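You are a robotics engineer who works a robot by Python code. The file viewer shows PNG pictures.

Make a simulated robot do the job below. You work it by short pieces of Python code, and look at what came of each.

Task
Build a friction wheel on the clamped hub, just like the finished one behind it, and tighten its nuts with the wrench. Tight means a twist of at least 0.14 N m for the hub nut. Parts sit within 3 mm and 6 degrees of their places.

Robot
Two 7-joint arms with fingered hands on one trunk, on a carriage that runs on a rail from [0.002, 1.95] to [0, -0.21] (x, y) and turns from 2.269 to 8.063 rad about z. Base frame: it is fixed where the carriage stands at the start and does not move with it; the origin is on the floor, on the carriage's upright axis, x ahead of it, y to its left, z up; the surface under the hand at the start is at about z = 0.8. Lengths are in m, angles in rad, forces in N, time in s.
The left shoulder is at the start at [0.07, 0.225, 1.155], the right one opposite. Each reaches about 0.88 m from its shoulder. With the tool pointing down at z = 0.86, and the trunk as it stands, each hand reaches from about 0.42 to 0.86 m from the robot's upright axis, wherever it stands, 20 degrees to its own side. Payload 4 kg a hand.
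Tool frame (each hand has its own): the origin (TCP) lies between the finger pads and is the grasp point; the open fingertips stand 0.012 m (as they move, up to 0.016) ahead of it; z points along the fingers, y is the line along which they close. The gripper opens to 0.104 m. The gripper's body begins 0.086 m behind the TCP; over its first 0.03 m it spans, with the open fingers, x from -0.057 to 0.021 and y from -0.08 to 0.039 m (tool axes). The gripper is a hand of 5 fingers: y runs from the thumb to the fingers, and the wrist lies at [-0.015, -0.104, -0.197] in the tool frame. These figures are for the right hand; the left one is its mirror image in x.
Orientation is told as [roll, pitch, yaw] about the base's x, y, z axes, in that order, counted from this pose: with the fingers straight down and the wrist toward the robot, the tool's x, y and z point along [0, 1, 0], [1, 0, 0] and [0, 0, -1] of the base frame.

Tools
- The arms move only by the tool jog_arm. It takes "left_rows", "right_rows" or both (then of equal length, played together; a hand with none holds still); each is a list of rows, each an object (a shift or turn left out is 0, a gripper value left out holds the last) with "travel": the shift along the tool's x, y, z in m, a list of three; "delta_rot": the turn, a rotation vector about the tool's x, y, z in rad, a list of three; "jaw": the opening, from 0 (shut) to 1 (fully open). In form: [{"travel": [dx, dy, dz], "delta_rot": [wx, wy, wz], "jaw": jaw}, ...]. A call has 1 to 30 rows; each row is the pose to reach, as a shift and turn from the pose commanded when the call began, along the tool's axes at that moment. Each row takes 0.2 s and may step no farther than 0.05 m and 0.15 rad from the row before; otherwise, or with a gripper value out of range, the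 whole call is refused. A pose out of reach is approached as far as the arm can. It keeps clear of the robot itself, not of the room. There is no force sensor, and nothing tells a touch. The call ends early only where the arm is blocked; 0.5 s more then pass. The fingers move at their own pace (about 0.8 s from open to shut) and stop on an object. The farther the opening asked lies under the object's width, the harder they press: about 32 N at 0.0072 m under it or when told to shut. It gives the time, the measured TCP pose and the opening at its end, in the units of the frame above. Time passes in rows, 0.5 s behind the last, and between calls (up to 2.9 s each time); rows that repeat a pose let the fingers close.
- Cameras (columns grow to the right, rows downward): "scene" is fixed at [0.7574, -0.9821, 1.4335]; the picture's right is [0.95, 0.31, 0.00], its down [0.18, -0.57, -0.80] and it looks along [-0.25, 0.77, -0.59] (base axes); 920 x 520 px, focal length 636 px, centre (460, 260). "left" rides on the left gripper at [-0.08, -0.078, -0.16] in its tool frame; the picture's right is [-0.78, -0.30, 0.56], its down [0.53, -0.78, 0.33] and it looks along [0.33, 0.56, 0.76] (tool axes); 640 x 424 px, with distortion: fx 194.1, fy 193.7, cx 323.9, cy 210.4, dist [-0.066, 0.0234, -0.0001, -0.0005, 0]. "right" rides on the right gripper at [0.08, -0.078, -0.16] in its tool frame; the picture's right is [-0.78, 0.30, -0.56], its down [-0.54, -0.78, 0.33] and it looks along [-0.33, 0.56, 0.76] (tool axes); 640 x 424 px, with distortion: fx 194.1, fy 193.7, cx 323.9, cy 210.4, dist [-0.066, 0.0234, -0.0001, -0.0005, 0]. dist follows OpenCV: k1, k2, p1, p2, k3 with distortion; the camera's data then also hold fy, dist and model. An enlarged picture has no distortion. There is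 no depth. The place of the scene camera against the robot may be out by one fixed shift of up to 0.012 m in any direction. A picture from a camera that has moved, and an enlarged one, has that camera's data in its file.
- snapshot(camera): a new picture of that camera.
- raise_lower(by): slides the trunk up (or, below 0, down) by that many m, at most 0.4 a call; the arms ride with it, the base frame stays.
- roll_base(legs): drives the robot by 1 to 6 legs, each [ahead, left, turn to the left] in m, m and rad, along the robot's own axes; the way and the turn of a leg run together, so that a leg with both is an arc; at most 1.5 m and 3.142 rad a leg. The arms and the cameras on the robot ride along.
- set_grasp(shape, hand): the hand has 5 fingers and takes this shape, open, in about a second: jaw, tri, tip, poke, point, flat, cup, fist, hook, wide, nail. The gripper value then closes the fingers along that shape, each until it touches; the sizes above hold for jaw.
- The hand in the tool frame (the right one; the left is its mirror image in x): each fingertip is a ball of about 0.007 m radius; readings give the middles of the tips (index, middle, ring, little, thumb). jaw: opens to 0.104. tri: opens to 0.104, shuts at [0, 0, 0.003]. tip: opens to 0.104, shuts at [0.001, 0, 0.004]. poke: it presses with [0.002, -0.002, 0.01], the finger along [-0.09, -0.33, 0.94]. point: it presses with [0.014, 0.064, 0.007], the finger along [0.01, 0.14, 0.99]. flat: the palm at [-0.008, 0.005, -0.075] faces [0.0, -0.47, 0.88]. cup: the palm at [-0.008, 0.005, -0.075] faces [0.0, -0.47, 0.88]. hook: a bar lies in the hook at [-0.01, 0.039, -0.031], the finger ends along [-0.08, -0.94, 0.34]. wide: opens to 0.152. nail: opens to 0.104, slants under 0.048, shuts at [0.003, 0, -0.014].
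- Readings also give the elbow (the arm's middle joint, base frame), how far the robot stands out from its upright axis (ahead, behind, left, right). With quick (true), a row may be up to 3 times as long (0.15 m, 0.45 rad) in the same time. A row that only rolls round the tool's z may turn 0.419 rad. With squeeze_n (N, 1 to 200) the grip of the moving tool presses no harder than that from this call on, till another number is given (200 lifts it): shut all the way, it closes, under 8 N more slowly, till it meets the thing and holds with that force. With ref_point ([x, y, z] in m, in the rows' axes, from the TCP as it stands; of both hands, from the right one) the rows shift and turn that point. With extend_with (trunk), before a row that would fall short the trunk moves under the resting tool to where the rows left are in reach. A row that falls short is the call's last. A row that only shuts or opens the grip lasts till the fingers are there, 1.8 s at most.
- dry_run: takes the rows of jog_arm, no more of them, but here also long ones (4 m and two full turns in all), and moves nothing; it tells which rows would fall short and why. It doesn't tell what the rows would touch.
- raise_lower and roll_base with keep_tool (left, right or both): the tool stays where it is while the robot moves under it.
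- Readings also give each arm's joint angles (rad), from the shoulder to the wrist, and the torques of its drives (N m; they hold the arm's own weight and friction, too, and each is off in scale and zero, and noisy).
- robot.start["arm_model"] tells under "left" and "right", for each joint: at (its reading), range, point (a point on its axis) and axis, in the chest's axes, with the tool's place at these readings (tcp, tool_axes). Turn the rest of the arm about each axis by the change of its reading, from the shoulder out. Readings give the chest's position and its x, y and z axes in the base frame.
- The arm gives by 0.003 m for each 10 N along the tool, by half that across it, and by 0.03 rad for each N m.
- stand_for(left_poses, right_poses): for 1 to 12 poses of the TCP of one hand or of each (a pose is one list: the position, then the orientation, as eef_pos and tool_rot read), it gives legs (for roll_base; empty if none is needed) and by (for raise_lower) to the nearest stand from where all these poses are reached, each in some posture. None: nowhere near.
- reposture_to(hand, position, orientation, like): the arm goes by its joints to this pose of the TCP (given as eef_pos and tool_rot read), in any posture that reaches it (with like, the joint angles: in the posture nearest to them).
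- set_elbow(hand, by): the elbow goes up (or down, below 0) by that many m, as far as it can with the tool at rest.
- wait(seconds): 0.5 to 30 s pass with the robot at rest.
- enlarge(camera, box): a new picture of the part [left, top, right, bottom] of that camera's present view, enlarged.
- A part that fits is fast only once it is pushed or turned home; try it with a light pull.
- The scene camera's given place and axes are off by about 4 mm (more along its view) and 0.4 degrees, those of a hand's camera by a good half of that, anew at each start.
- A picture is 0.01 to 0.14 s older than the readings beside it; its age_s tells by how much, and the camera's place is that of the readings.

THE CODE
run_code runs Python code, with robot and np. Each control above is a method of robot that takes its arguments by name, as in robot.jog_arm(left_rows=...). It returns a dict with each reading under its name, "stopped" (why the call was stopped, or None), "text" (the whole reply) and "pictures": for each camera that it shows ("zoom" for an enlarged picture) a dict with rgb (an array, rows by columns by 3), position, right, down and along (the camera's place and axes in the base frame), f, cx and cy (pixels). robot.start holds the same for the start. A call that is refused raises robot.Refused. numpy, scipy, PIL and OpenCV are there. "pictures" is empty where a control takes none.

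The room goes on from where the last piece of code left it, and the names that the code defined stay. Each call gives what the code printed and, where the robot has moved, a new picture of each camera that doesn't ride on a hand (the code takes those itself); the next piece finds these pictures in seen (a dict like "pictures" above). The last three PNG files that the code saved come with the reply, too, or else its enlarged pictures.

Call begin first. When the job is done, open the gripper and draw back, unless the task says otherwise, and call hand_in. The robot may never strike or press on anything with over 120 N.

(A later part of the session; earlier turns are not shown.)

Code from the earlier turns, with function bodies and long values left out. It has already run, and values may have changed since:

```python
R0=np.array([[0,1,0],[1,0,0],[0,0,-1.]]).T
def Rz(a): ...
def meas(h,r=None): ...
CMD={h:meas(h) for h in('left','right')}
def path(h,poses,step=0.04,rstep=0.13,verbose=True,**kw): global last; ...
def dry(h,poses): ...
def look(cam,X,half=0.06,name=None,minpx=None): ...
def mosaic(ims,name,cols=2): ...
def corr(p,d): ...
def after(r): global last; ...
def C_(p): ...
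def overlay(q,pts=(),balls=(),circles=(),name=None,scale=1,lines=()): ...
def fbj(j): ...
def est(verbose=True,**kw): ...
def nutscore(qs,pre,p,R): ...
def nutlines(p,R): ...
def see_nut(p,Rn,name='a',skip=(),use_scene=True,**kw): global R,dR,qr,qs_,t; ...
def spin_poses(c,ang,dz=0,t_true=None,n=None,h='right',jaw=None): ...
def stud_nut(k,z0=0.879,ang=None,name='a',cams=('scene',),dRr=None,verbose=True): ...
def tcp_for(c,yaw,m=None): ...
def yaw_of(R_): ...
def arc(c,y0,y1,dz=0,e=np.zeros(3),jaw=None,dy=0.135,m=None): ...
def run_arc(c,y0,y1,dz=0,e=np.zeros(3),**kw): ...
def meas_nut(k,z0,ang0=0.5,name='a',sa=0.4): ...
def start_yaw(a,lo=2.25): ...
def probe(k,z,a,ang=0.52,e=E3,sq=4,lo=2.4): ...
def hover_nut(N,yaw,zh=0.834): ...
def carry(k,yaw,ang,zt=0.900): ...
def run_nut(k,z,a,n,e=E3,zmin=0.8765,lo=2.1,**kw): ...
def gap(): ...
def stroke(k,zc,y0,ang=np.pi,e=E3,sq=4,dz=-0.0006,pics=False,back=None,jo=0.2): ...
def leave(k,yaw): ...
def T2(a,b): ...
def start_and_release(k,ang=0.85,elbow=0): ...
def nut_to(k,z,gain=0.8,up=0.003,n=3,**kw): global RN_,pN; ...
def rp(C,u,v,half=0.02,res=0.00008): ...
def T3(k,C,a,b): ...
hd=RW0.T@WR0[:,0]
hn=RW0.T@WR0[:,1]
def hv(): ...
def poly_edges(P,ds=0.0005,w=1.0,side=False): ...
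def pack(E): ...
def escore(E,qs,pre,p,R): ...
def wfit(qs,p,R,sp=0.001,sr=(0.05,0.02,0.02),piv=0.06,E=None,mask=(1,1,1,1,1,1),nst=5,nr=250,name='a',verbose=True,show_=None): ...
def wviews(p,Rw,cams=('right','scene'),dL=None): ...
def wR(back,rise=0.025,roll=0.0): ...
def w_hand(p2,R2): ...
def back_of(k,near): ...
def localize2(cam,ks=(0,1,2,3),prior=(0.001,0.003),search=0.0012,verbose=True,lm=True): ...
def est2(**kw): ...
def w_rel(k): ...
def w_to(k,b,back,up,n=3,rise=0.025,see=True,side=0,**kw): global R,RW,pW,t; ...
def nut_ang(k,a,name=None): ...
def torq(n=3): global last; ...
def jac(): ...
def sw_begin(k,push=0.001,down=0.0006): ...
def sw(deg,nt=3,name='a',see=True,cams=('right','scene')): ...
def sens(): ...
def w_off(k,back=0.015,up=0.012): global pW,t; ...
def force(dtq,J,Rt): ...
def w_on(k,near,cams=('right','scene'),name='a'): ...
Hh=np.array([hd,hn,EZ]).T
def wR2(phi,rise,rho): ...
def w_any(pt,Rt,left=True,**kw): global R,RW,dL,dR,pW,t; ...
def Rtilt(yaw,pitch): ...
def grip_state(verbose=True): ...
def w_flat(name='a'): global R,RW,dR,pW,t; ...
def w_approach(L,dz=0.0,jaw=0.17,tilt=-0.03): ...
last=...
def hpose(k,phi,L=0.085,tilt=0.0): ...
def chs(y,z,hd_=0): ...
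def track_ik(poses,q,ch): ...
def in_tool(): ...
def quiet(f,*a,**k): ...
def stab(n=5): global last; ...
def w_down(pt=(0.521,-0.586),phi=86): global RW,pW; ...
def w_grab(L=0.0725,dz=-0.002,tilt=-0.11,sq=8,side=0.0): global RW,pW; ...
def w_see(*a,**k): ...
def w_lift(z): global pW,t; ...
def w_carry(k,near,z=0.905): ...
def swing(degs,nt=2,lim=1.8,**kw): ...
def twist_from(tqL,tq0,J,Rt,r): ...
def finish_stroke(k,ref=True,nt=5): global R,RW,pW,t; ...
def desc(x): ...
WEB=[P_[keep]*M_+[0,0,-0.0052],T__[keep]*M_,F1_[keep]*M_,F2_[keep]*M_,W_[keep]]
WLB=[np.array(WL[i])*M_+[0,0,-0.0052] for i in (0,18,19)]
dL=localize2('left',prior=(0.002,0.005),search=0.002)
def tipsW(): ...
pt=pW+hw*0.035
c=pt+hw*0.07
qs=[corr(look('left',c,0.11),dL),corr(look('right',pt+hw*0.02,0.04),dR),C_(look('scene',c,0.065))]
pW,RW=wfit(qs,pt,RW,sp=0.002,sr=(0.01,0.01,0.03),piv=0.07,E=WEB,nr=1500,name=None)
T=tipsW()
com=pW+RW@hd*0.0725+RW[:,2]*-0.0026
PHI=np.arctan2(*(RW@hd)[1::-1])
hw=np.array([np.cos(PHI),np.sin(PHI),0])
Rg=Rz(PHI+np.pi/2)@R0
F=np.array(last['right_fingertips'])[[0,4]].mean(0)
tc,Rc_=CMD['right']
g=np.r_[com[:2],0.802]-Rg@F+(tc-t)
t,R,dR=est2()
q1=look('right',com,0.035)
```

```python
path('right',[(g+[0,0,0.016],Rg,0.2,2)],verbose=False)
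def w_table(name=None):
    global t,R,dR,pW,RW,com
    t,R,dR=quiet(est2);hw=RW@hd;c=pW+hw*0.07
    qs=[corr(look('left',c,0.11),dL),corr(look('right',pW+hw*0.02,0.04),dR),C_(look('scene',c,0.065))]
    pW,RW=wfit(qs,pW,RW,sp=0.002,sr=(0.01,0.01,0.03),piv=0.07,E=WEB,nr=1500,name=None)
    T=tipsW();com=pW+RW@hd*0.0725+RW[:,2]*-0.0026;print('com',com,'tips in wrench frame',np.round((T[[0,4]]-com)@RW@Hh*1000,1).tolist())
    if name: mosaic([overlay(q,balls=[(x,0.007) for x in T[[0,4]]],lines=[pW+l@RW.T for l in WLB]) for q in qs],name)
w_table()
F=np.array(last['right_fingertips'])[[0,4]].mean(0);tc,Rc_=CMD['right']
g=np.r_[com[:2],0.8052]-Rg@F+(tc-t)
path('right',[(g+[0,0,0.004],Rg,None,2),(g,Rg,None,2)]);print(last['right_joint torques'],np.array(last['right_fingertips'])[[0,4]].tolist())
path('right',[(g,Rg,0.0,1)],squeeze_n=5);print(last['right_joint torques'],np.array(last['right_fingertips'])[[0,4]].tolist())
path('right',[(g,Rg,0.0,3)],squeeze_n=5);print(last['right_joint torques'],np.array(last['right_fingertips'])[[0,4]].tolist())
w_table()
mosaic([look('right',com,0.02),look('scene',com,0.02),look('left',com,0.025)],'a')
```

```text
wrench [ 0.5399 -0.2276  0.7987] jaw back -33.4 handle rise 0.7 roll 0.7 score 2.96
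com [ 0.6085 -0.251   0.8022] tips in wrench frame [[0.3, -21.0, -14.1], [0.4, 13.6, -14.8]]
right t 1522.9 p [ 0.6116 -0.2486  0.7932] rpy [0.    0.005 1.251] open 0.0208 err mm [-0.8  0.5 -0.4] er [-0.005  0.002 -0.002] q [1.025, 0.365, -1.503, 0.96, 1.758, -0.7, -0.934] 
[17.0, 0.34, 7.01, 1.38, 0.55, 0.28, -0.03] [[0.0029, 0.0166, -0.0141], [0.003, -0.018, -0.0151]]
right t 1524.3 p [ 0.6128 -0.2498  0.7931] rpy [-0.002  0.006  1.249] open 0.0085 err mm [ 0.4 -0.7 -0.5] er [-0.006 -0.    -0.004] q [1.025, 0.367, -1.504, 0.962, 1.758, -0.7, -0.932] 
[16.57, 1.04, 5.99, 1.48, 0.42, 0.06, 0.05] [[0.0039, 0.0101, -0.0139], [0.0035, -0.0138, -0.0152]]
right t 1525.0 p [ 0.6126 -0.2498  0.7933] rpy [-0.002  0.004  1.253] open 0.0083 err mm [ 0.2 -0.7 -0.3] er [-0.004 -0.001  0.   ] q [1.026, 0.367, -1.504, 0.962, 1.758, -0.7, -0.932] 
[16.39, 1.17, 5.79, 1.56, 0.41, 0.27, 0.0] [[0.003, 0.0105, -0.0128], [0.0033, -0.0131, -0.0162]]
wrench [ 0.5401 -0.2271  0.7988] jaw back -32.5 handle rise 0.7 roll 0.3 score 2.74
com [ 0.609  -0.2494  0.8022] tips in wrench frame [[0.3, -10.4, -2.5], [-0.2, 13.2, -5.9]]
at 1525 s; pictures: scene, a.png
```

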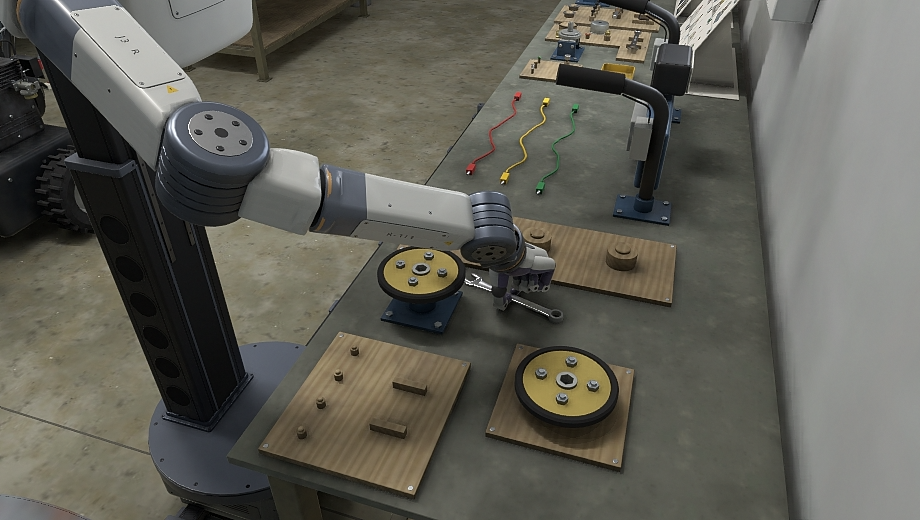

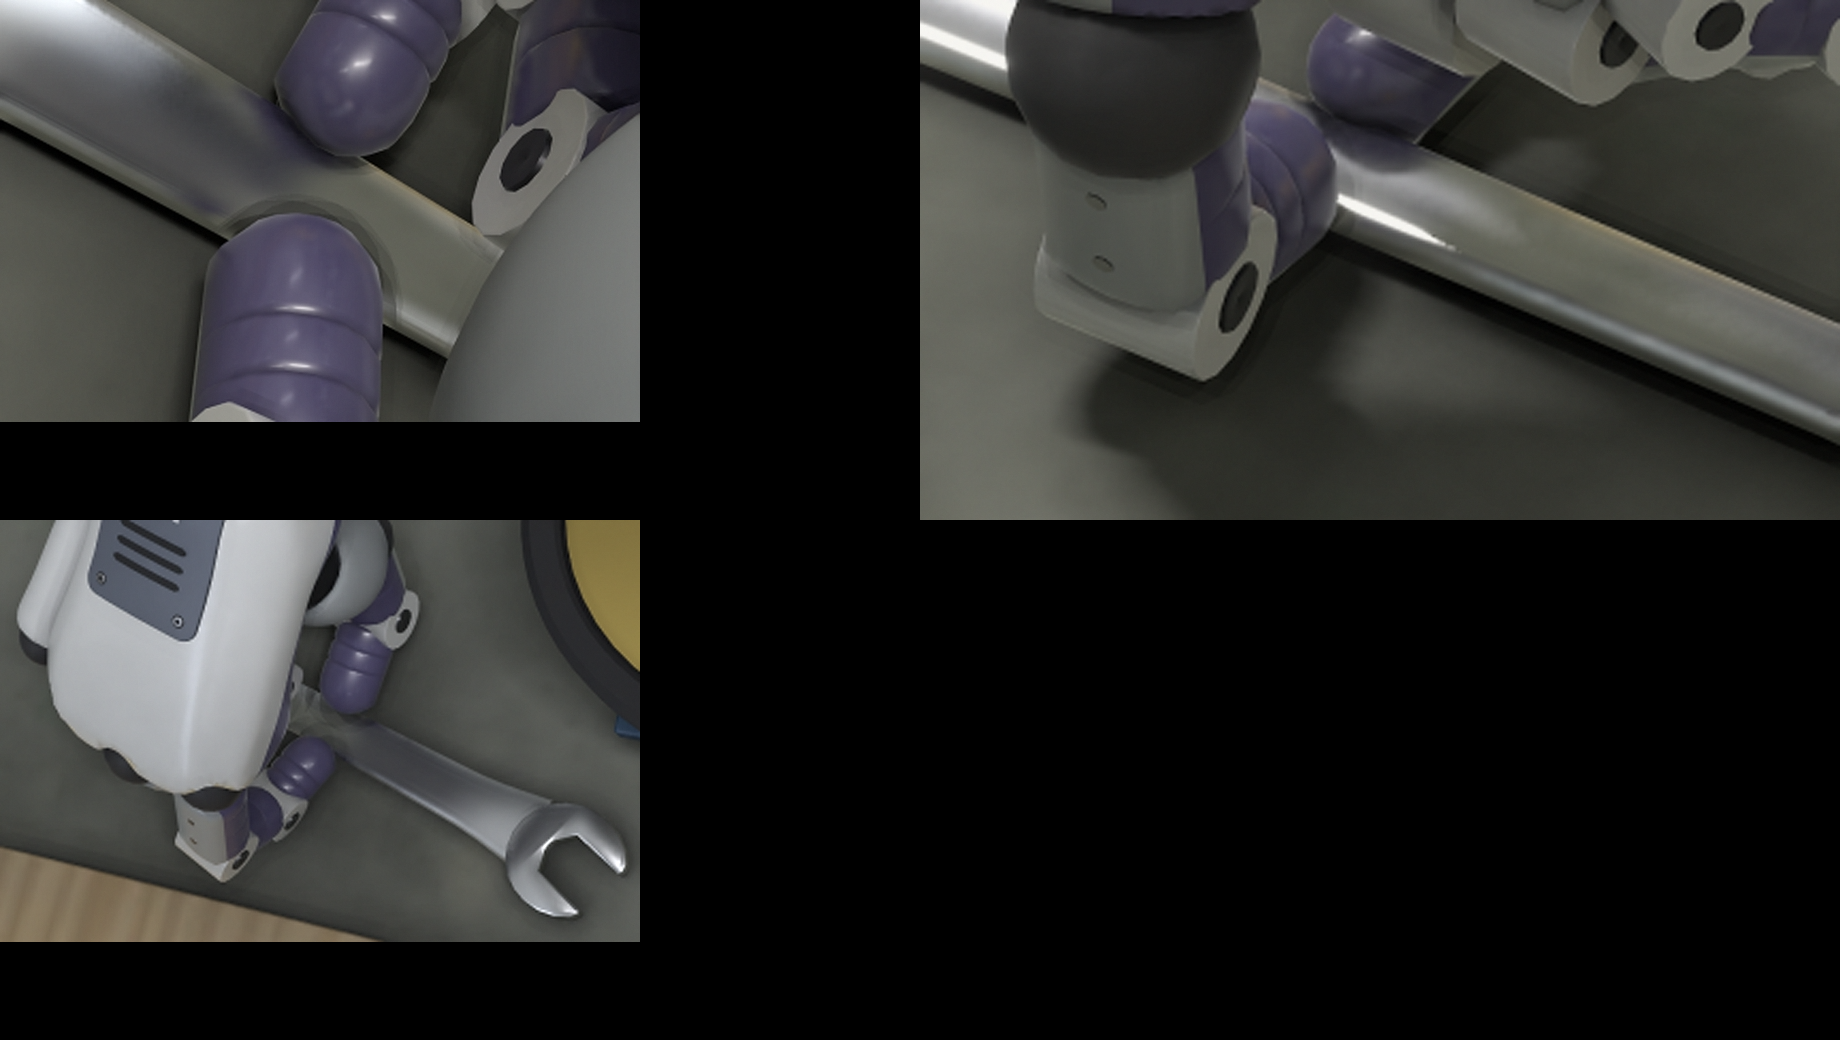

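```python
path('right',[(g+[0,0,0.004],Rg,None,1),(g+[0,0,0.012],Rg,None,1)]);print(np.array(last['right_fingertips'])[[0,4]].tolist())
mosaic([look('right',com+[0,0,0.012],0.035),look('scene',com,0.06)],'a')
```

```text
right t 1525.8 p [ 0.6138 -0.2506  0.8052] rpy [-0.003  0.004  1.253] open 0.0074 err mm [ 1.4 -1.5 -0.4] er [-0.005 -0.002  0.   ] q [1.042, 0.386, -1.508, 1.004, 1.742, -0.707, -0.895] 
[[0.0041, 0.0094, -0.0142], [0.0033, -0.0129, -0.0155]]
at 1526 s; pictures: scene, a.png
```

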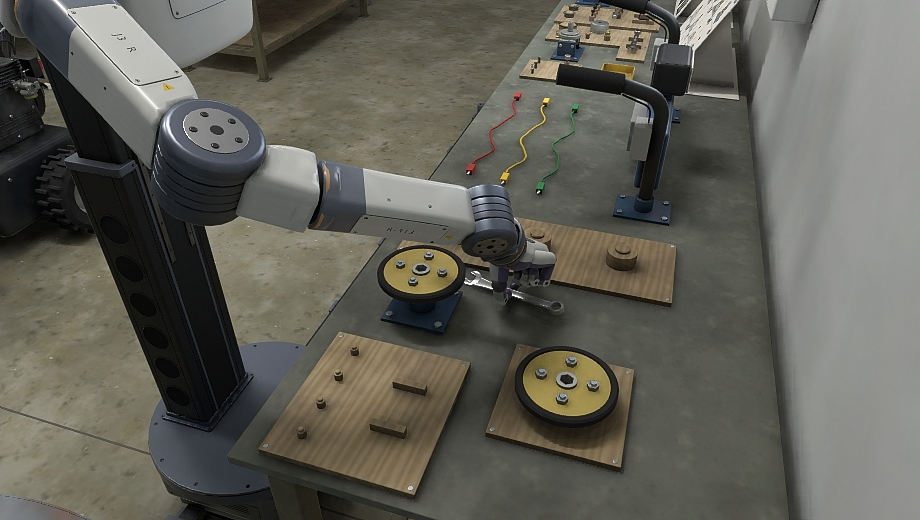

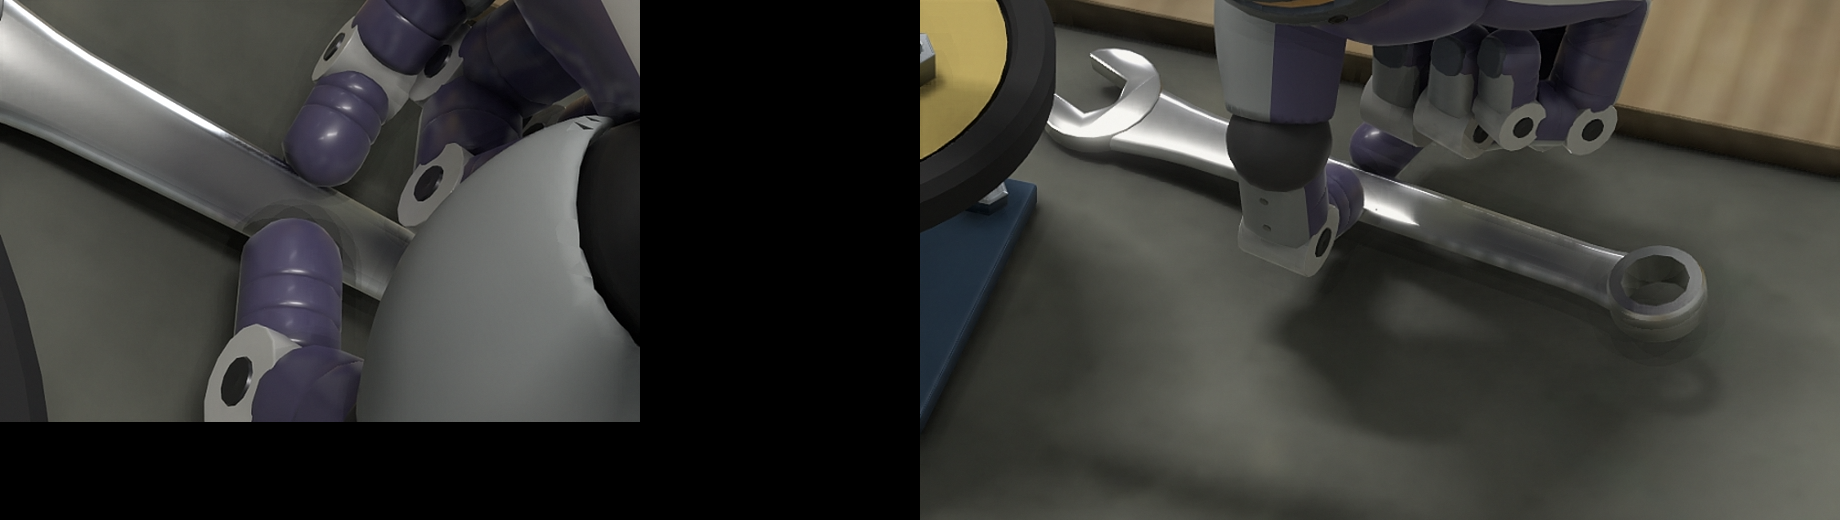

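```python
def w_hold(name='a',E=None,L=None,left=True,**kw):
    global t,R,dR,pW,RW
    t0,R0_=t.copy(),R.copy();t,R,dR=quiet(est2)
    D=R@R0_.T;pt=t+D@(pW-t0);Rt=D@RW;hw=Rt@hd;c=pt+hw*0.07
    qs=[corr(look('right',pt+hw*0.012,0.035),dR),C_(look('scene',c,0.065))]
    if left: qs.append(corr(look('left',c,0.11),dL))
    a=dict(sp=0.0015,sr=(0.15,0.08,0.05),piv=0.0725,nr=2500,nst=8);a.update(kw)
    pW,RW=wfit(qs,pt,Rt,E=E or WEB,name=None,verbose=False,**a)
    T=tipsW();cm=pW+RW@hd*0.0725+RW[:,2]*-0.0026;hw=RW@hd
    print('t %.0f jaw'%last['time'],np.round(pW,4),'phi %.1f rise %.1f rho %.1f'%(np.degrees(np.arctan2(hw[1],hw[0])),np.degrees(np.arcsin(hw[2])),np.degrees(np.arctan2((RW@hn)[2],RW[2,2]))),'tips',np.round((T[[0,4]]-cm)@RW@Hh*1000,1).tolist())
    if name: mosaic([overlay(q,balls=[(x,0.007) for x in T[[0,4]]],lines=[pW+l@RW.T for l in (L or WLB)]) for q in qs],name)
w_hold(None,sr=(0.3,0.12,0.05))
path('right',[(g+[0,0,0.02],Rg,None,2)]);w_hold('a')
after(robot.wait(seconds=3));w_hold('b')
```

```text
t 1526 jaw [ 0.5404 -0.2279  0.8025] phi -18.0 rise 5.7 rho -168.0 tips [[-0.5, -10.9, -2.3], [0.3, 10.6, -8.3]]
right t 1526.6 p [ 0.6122 -0.2506  0.8133] rpy [-0.002  0.004  1.253] open 0.0074 err mm [-0.2 -1.5 -0.3] er [-0.004 -0.001  0.   ] q [1.054, 0.4, -1.51, 1.031, 1.731, -0.712, -0.869] 
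t 1527 jaw [ 0.5411 -0.2276  0.809 ] phi -18.8 rise 7.4 rho -166.5 tips [[-0.5, -11.1, -1.1], [0.6, 10.3, -7.6]]
t 1530 jaw [ 0.5412 -0.2273  0.8091] phi -18.8 rise 7.5 rho -166.6 tips [[-0.5, -11.1, -1.3], [0.6, 10.3, -7.8]]
at 1530 s; pictures: scene, a.png, b.png
```

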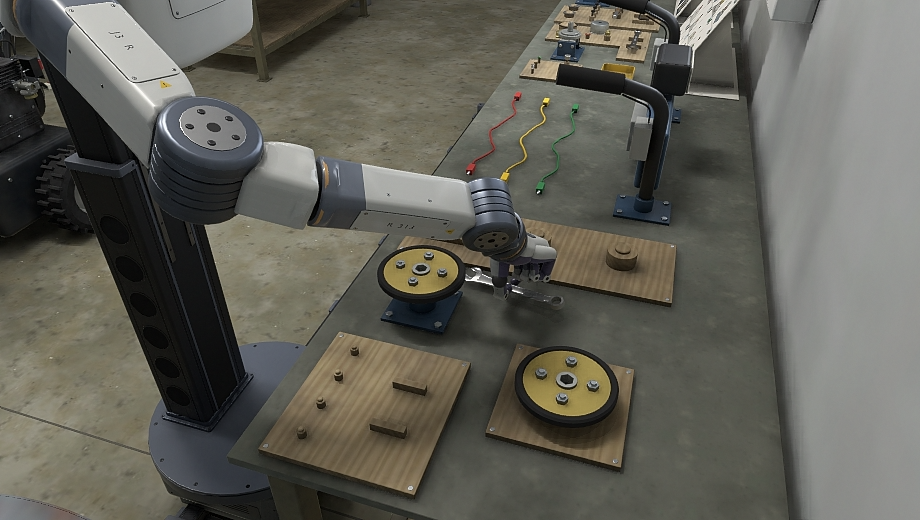

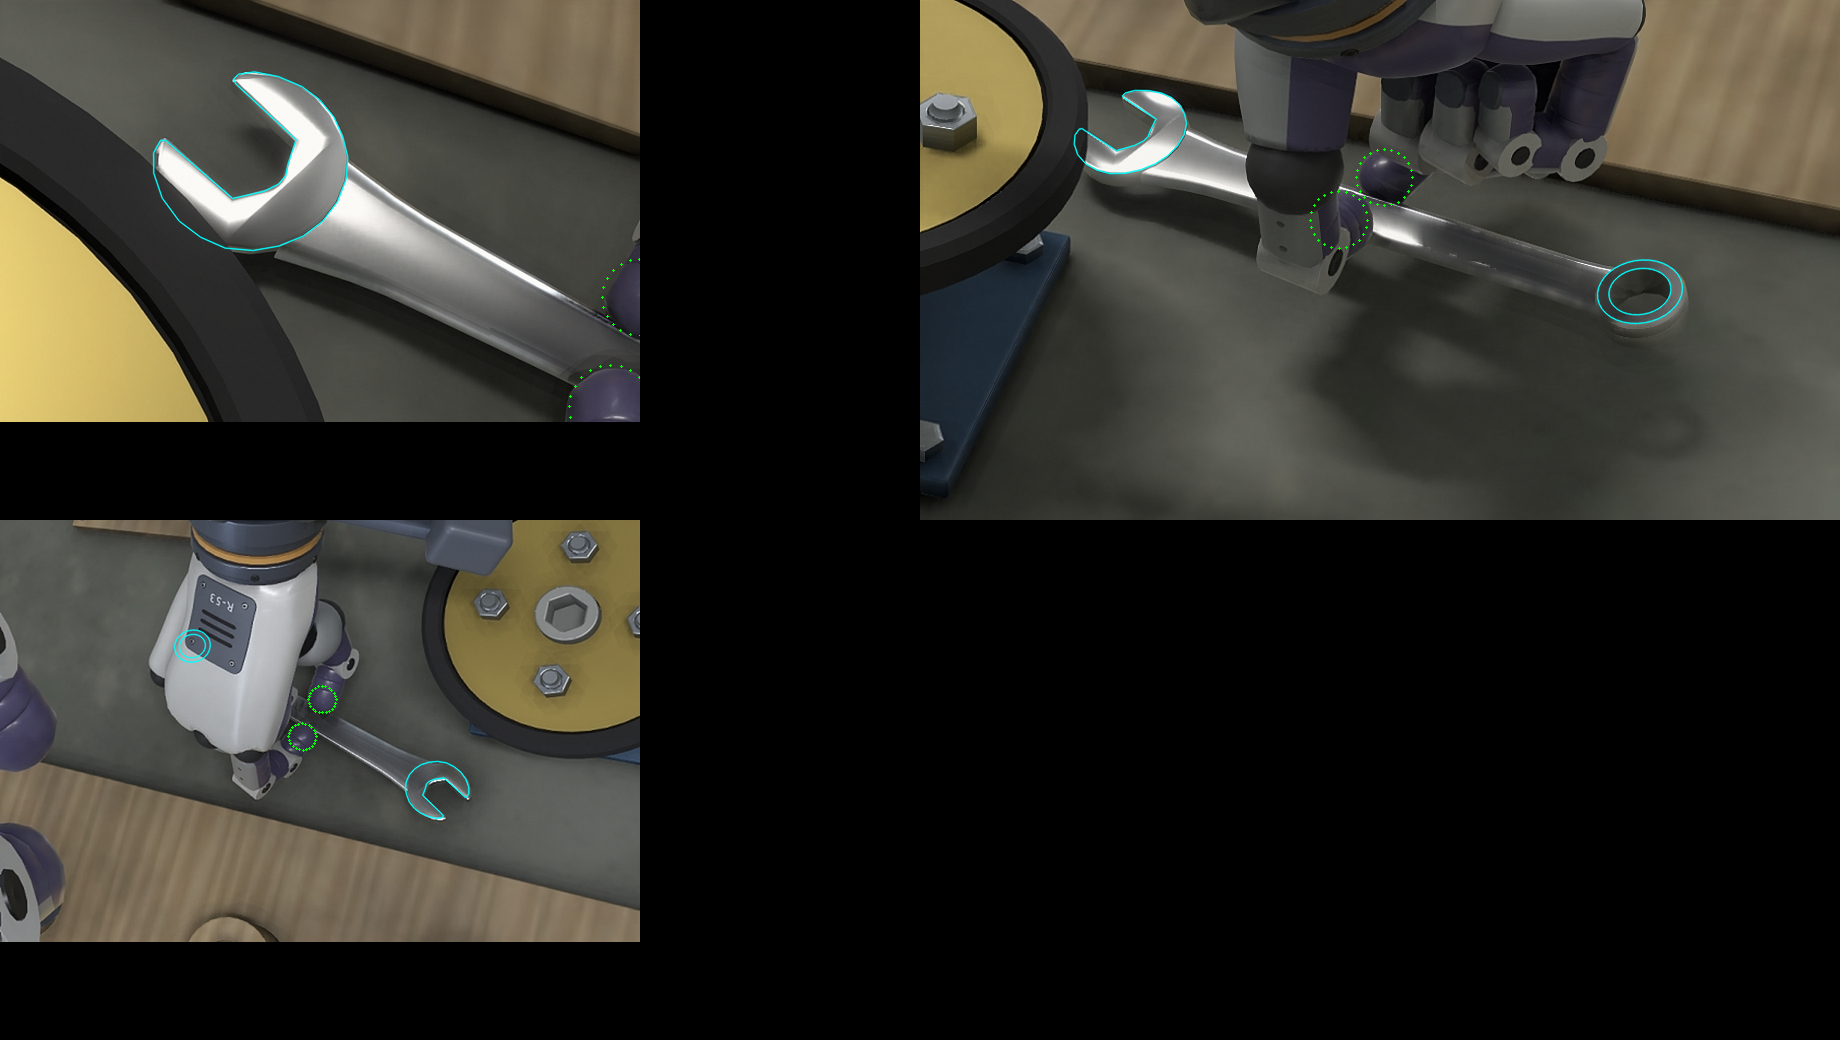

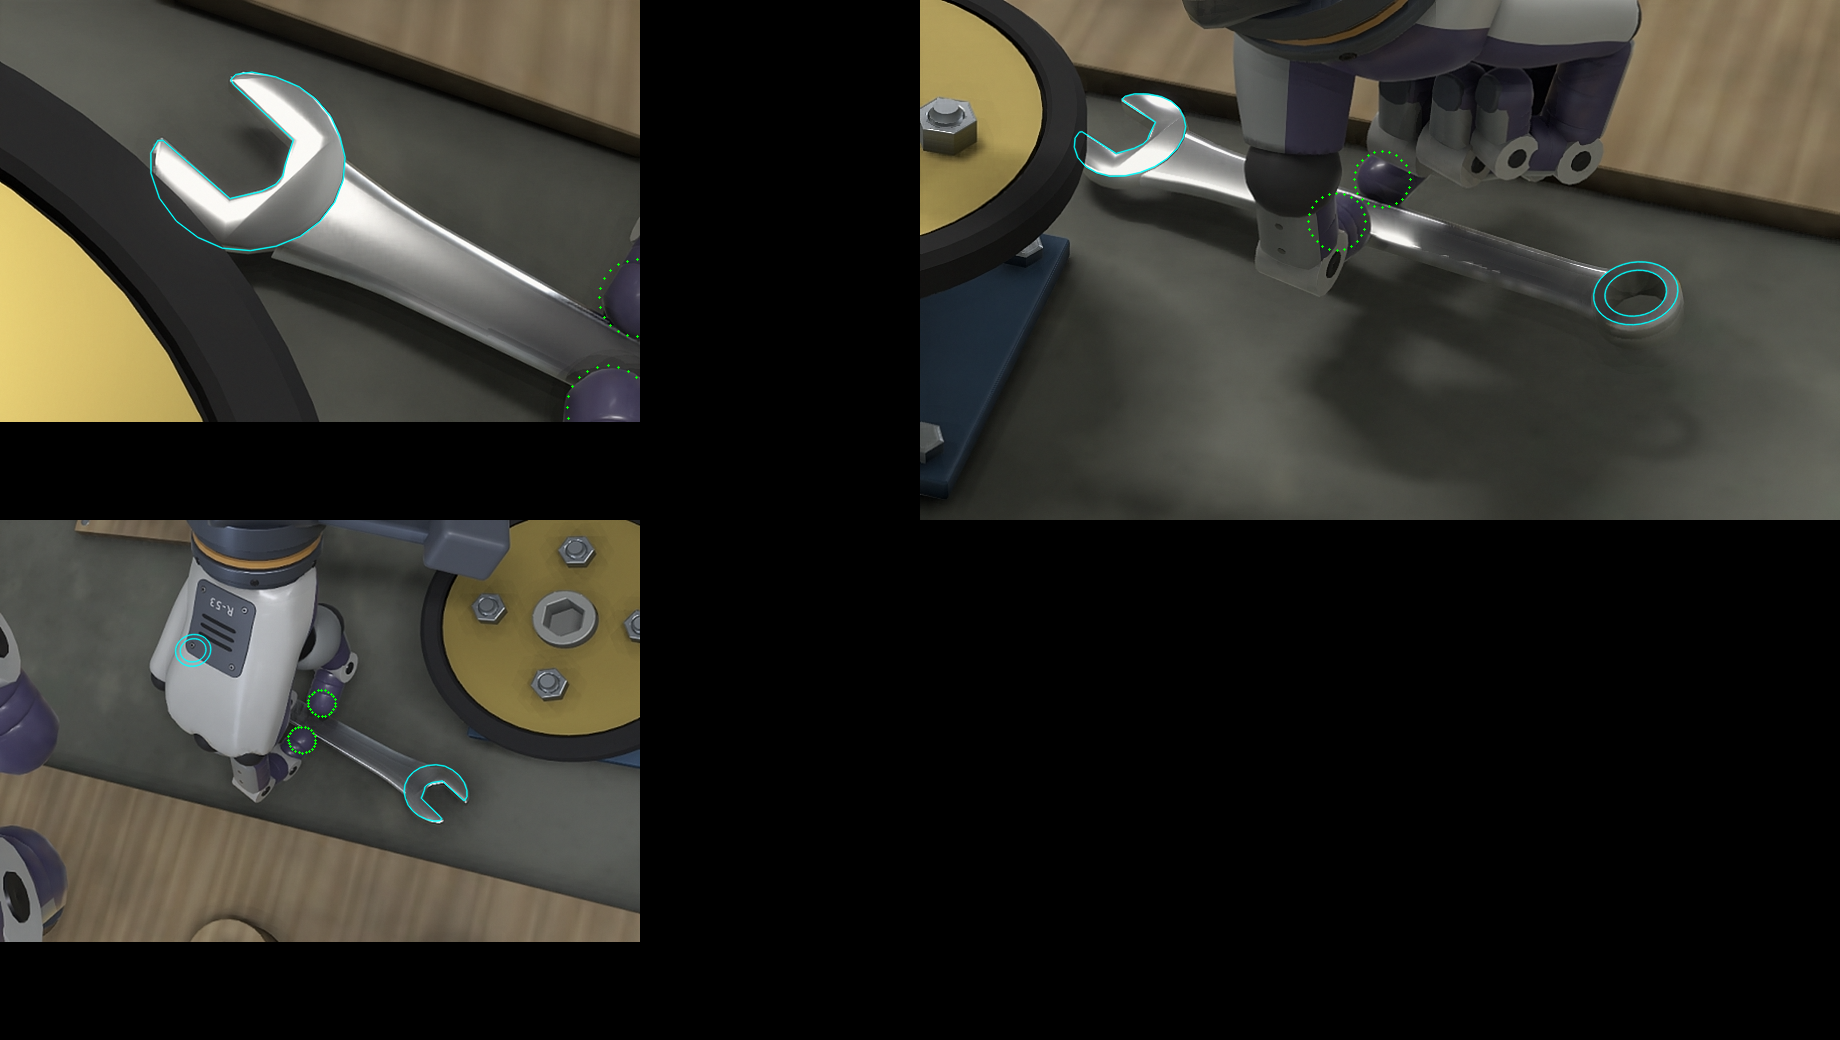

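```python
tc,Rc_=CMD['right'];y0=yaw_of(Rc_);cm=pW+RW@hd*0.0725+RW[:,2]*-0.0026;e_=Rc_.T@(tc-cm);print(y0,cm,e_)
def hp(c,yaw):
    Rg=Rz(yaw)@R0;return np.array(c)+Rg@e_,Rg
P=[(*hp([0.645,-0.275,0.838],y0),None,7),(*hp([0.645,-0.275,0.838],2.9),None,22),(*hp([0.612,-0.29,0.87],3.0),None,6),(*hp([0.612,-0.50,0.87],3.0),None,16),(*hp([0.53,-0.5145,0.85],3.04),None,9)]
dry('right',[(p[0],p[1],None,1) for p in P])
```

```text
1.253 [ 0.6088 -0.251   0.8211] [-0.0031  0.0016  0.0081]
at 1530 s; pictures: scene
```

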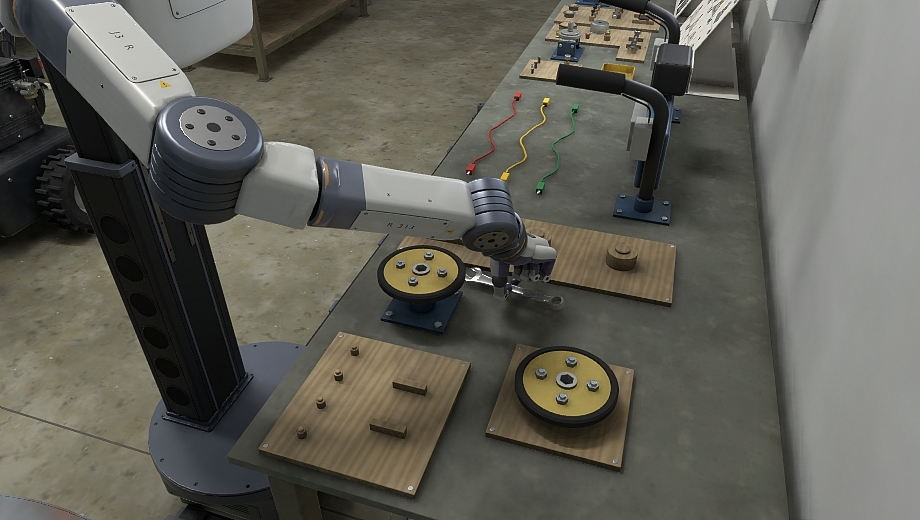

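```python
print(dry('right',[(p[0],p[1],None,1) for p in P])[:900])
P2=[(*hp([0.635,-0.275,0.838],y0),None,7),(*hp([0.635,-0.275,0.84],2.0),None,10),(*hp([0.61,-0.30,0.895],2.2),None,8),(*hp([0.595,-0.46,0.895],2.5),None,14),(*hp([0.53,-0.5145,0.87],2.9),None,9),(*hp([0.53,-0.5145,0.85],3.04),None,4)]
print(dry('right',[(p[0],p[1],None,1) for p in P2])[:900])
print(last['right_elbow'] if 'right_elbow' in last else last.keys())
```

```text
right hand would fall short: row 2, 3, 4, 5, 6 (row 2: the arm is stretched; short by 0.001 m and 0.349 rad; another posture of the arm reaches the last pose; with extend_with the robot looks for a place from which the rows are in reach)
right fingertips at the last pose, as now bent (base frame): [[0.519, -0.514, 0.856], [0.532, -0.504, 0.899], [0.536, -0.487, 0.906], [0.538, -0.475, 0.911], [0.54, -0.516, 0.857]]
right hand would fall short: row 2 (row 2: the arm is stretched; short by 0.002 m and 0.157 rad; another posture of the arm reaches the last pose; with extend_with the robot looks for a place from which the rows are in reach)
right fingertips at the last pose, as now bent (base frame): [[0.519, -0.514, 0.856], [0.532, -0.504, 0.899], [0.536, -0.487, 0.906], [0.538, -0.475, 0.911], [0.54, -0.516, 0.857]]
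[0.3522, -0.5268, 1.1275]
at 1530 s; pictures: scene
```

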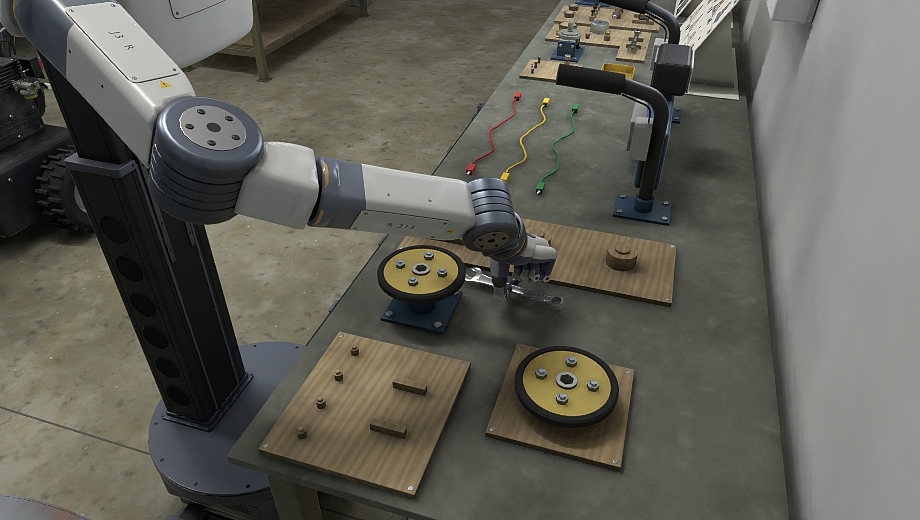

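```python
P2=[(*hp([0.612,-0.255,0.905],y0),None,10),(*hp([0.595,-0.44,0.905],1.9),None,16),(*hp([0.54,-0.5145,0.885],2.6),None,10),(*hp([0.53,-0.5145,0.86],3.04),None,8)]
tx=dry('right',[(p[0],p[1],None,1) for p in P2]);print(tx[:400])
if 'short' not in tx:
    path('right',P2[:1]);w_hold('a',sr=(0.05,0.05,0.03),nr=800,nst=4)
```

```text
every row is in reach
right fingertips at the last pose, as now bent (base frame): [[0.519, -0.514, 0.866], [0.532, -0.504, 0.909], [0.537, -0.487, 0.916], [0.538, -0.475, 0.921], [0.541, -0.516, 0.867]]
right t 1532.1 p [ 0.616  -0.2553  0.898 ] rpy [ 0.    -0.002  1.249] open 0.0054 err mm [ 0.6 -0.9  1.1] er [ 0.002 -0.001 -0.004] q [1.19, 0.501, -1.518, 1.232, 1.705, -0.792, -0.696] 
t 1532 jaw [ 0.5451 -0.2328  0.8842] phi -18.2 rise 13.7 rho -169.7 tips [[1.0, -10.0, -1.9], [1.8, 10.6, -8.3]]
at 1532 s; pictures: scene, a.png
```

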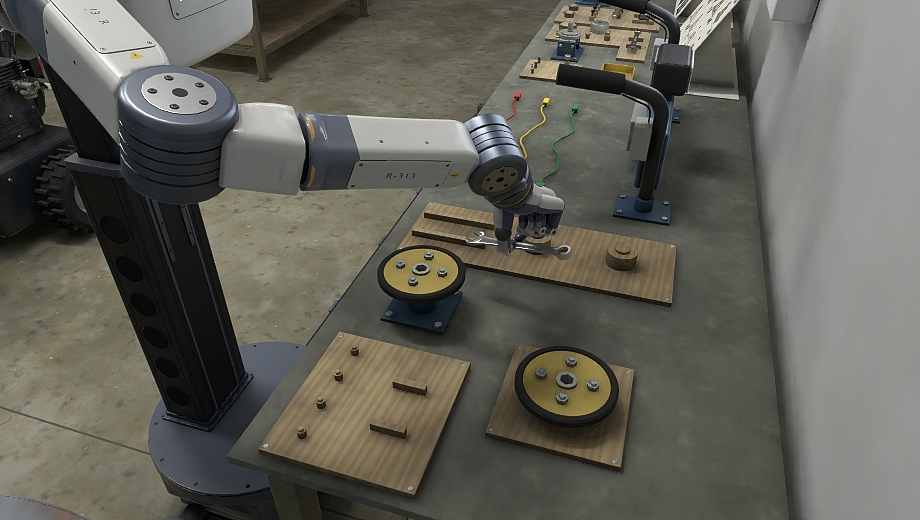

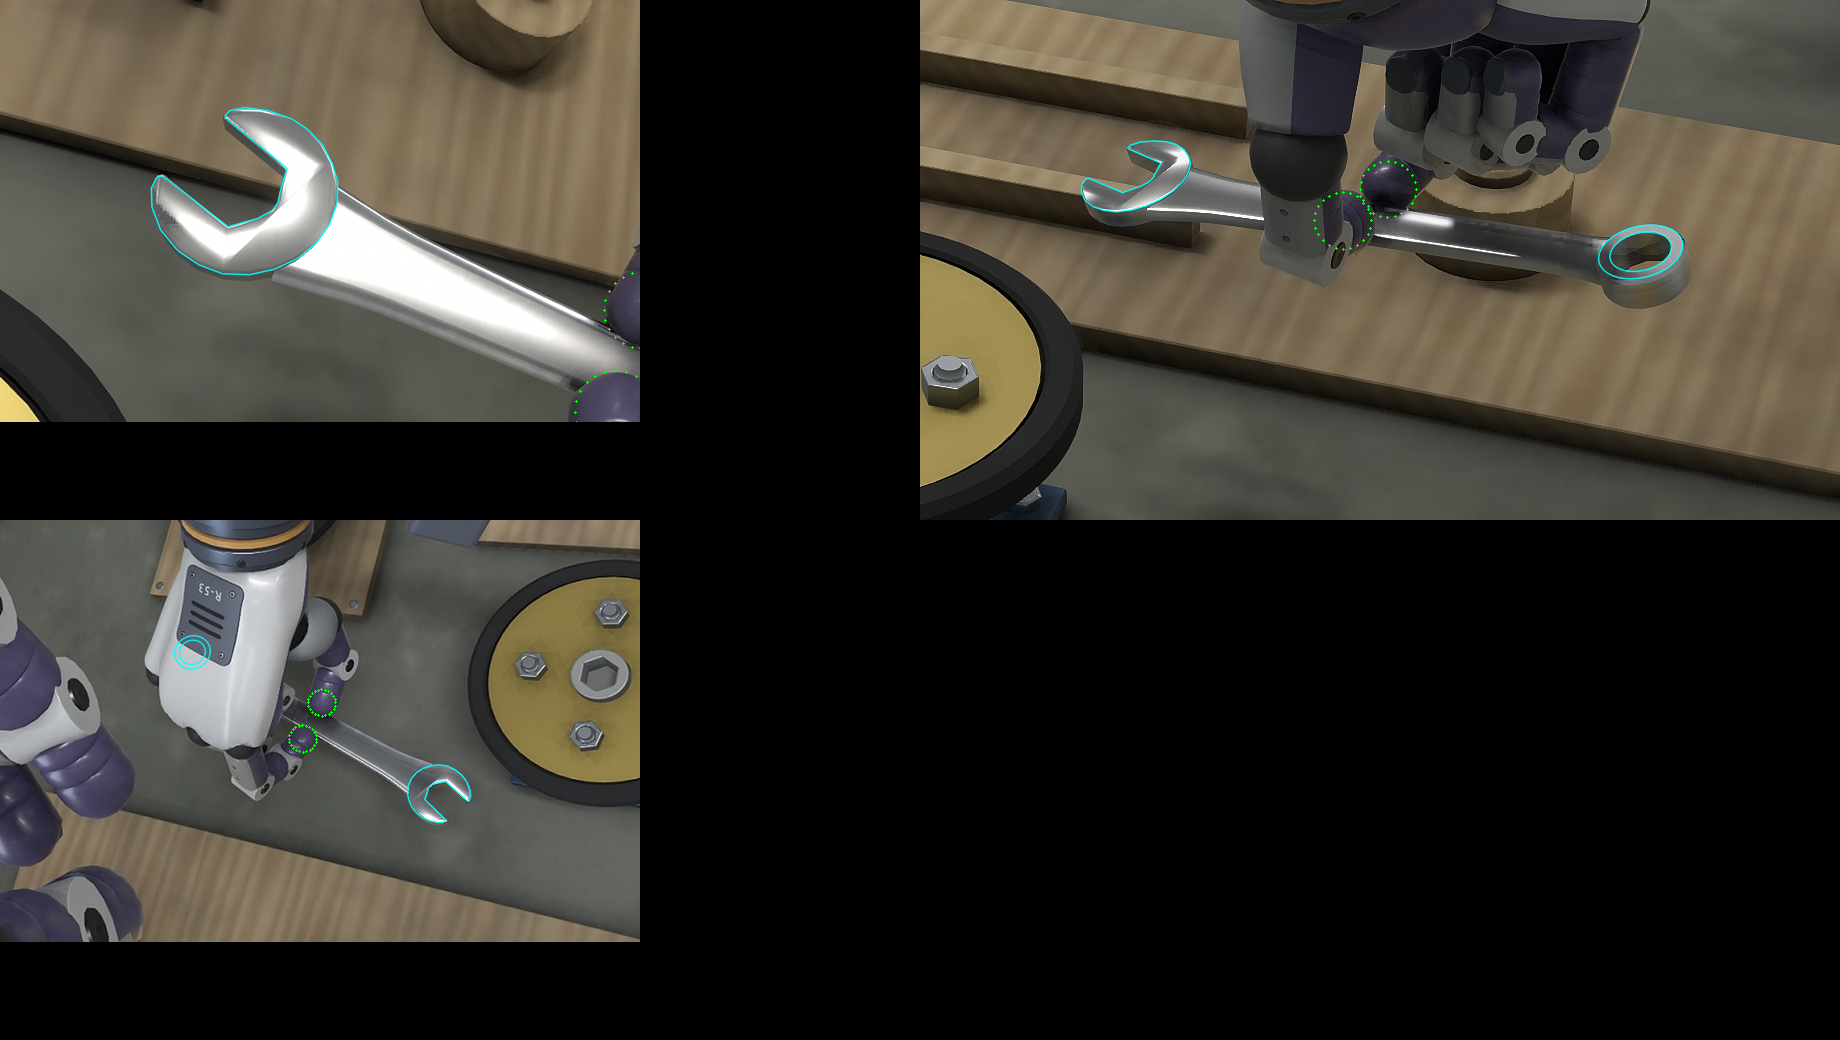

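```python
P2=[(*hp([0.645,-0.27,0.91],y0),None,6),(*hp([0.645,-0.37,0.91],y0+0.1),None,10),(*hp([0.60,-0.46,0.905],1.9),None,12),(*hp([0.54,-0.5145,0.89],2.6),None,12),(*hp([0.53,-0.5145,0.875],3.04),None,8)]
tx=dry('right',[(p[0],p[1],None,1) for p in P2]);print(tx[:200])
def w_hold(name='a',E=None,L=None,left=True,lm=False,**kw):
    global t,R,dR,pW,RW
    t0,R0_=t.copy(),R.copy();t,R,dR=quiet(est,skip=('stud','ns2')) if lm else quiet(est2)
    D=R@R0_.T;pt=t+D@(pW-t0);Rt=D@RW;hw=Rt@hd;c=pt+hw*0.07
    qs=[corr(look('right',pt+hw*0.012,0.04),dR),C_(look('scene',c,0.08))]
    if left: qs.append(corr(look('left',c,0.11),dL))
    a=dict(sp=0.0015,sr=(0.15,0.08,0.05),piv=0.0725,nr=2500,nst=8);a.update(kw)
    pW,RW=wfit(qs,pt,Rt,E=E or WEB,name=None,verbose=False,**a)
    T=tipsW();cm=pW+RW@hd*0.0725+RW[:,2]*-0.0026;hw=RW@hd
    print('t %.0f jaw'%last['time'],np.round(pW,4),'com',np.round(cm,4),'phi %.1f rise %.1f rho %.1f'%(np.degrees(np.arctan2(hw[1],hw[0])),np.degrees(np.arcsin(hw[2])),np.degrees(np.arctan2((RW@hn)[2],RW[2,2]))),'tips',np.round((T[[0,1,4]]-cm)@RW@Hh*1000,1).tolist())
    if name: mosaic([overlay(q,balls=[(x,0.007) for x in T[[0,4]]],lines=[pW+l@RW.T for l in (L or WLB)]) for q in qs],name)
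if 'short' not in tx:
    path('right',P2);w_hold('a',lm=True,sr=(0.08,0.15,0.04))
```

```text
every row is in reach
right fingertips at the last pose, as now bent (base frame): [[0.519, -0.514, 0.88], [0.532, -0.504, 0.924], [0.536, -0.487, 0.931], [0.538, -0.475, 0.936], [0.541, -0.516, 0.882
right t 1542.5 p [ 0.5288 -0.5112  0.8667] rpy [-0.002 -0.004  3.037] open 0.0056 err mm [ 0.1  0.1 -0.2] er [ 0.002  0.004 -0.003] q [1.197, 0.595, -1.573, 0.906, 1.724, -1.805, -2.717] 
t 1542 jaw [ 0.5179 -0.5859  0.8572] com [ 0.5273 -0.5161  0.8747] phi 82.9 rise 11.9 rho -164.7 tips [[1.5, -10.9, -2.5], [20.9, -9.4, -43.4], [1.9, 10.7, -7.6]]
at 1543 s; pictures: scene, a.png
```

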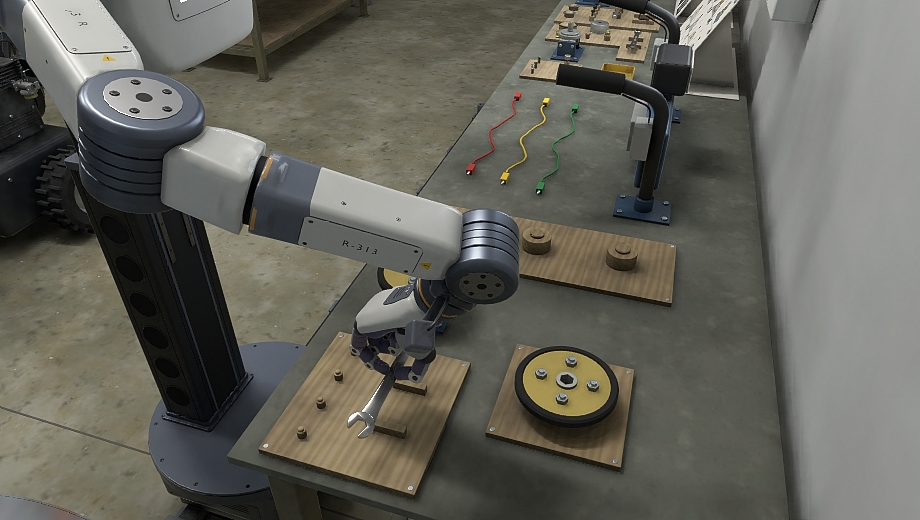

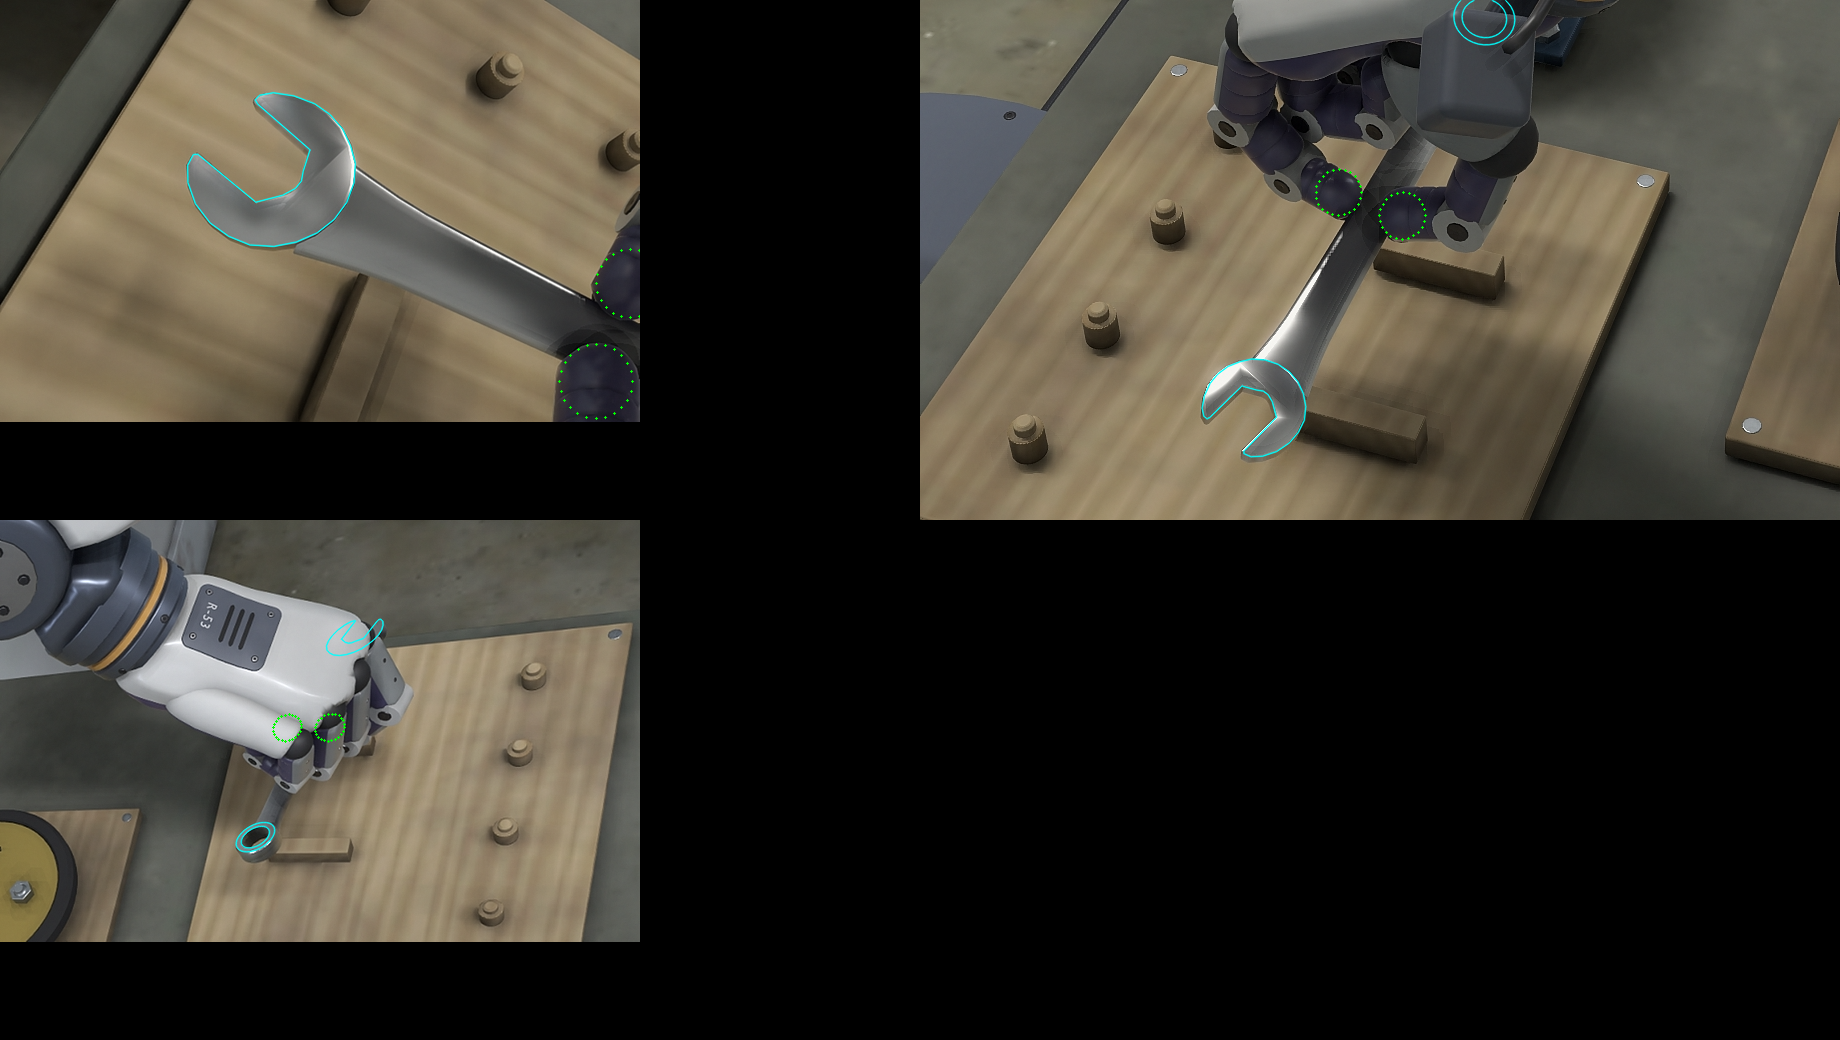

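```python
cm=pW+RW@hd*0.0725+RW[:,2]*-0.0026;tc,Rc_=CMD['right'];d=np.array([0.531,-0.513,0.8232])-cm;Rg=Rz(3.09)@R0
path('right',[(tc+d+[0,0,0.015],Rg,None,6),(tc+d,Rg,None,6)])
w_hold('a',lm=True,sr=(0.1,0.15,0.04))
```

```text
right t 1545.3 p [ 0.5314 -0.5081  0.815 ] rpy [-0.004 -0.003  3.083] open 0.0061 err mm [-1.   0.1 -0.5] er [ 0.004  0.003 -0.007] q [1.131, 0.475, -1.611, 0.693, 1.689, -1.74, -2.862] 
t 1545 jaw [ 0.5258 -0.5855  0.8216] com [ 0.5303 -0.5131  0.8234] phi 87.0 rise -0.5 rho -165.5 tips [[0.6, -10.7, -2.4], [10.8, -9.2, -46.5], [-0.2, 10.8, -8.2]]
at 1545 s; pictures: scene, a.png
```

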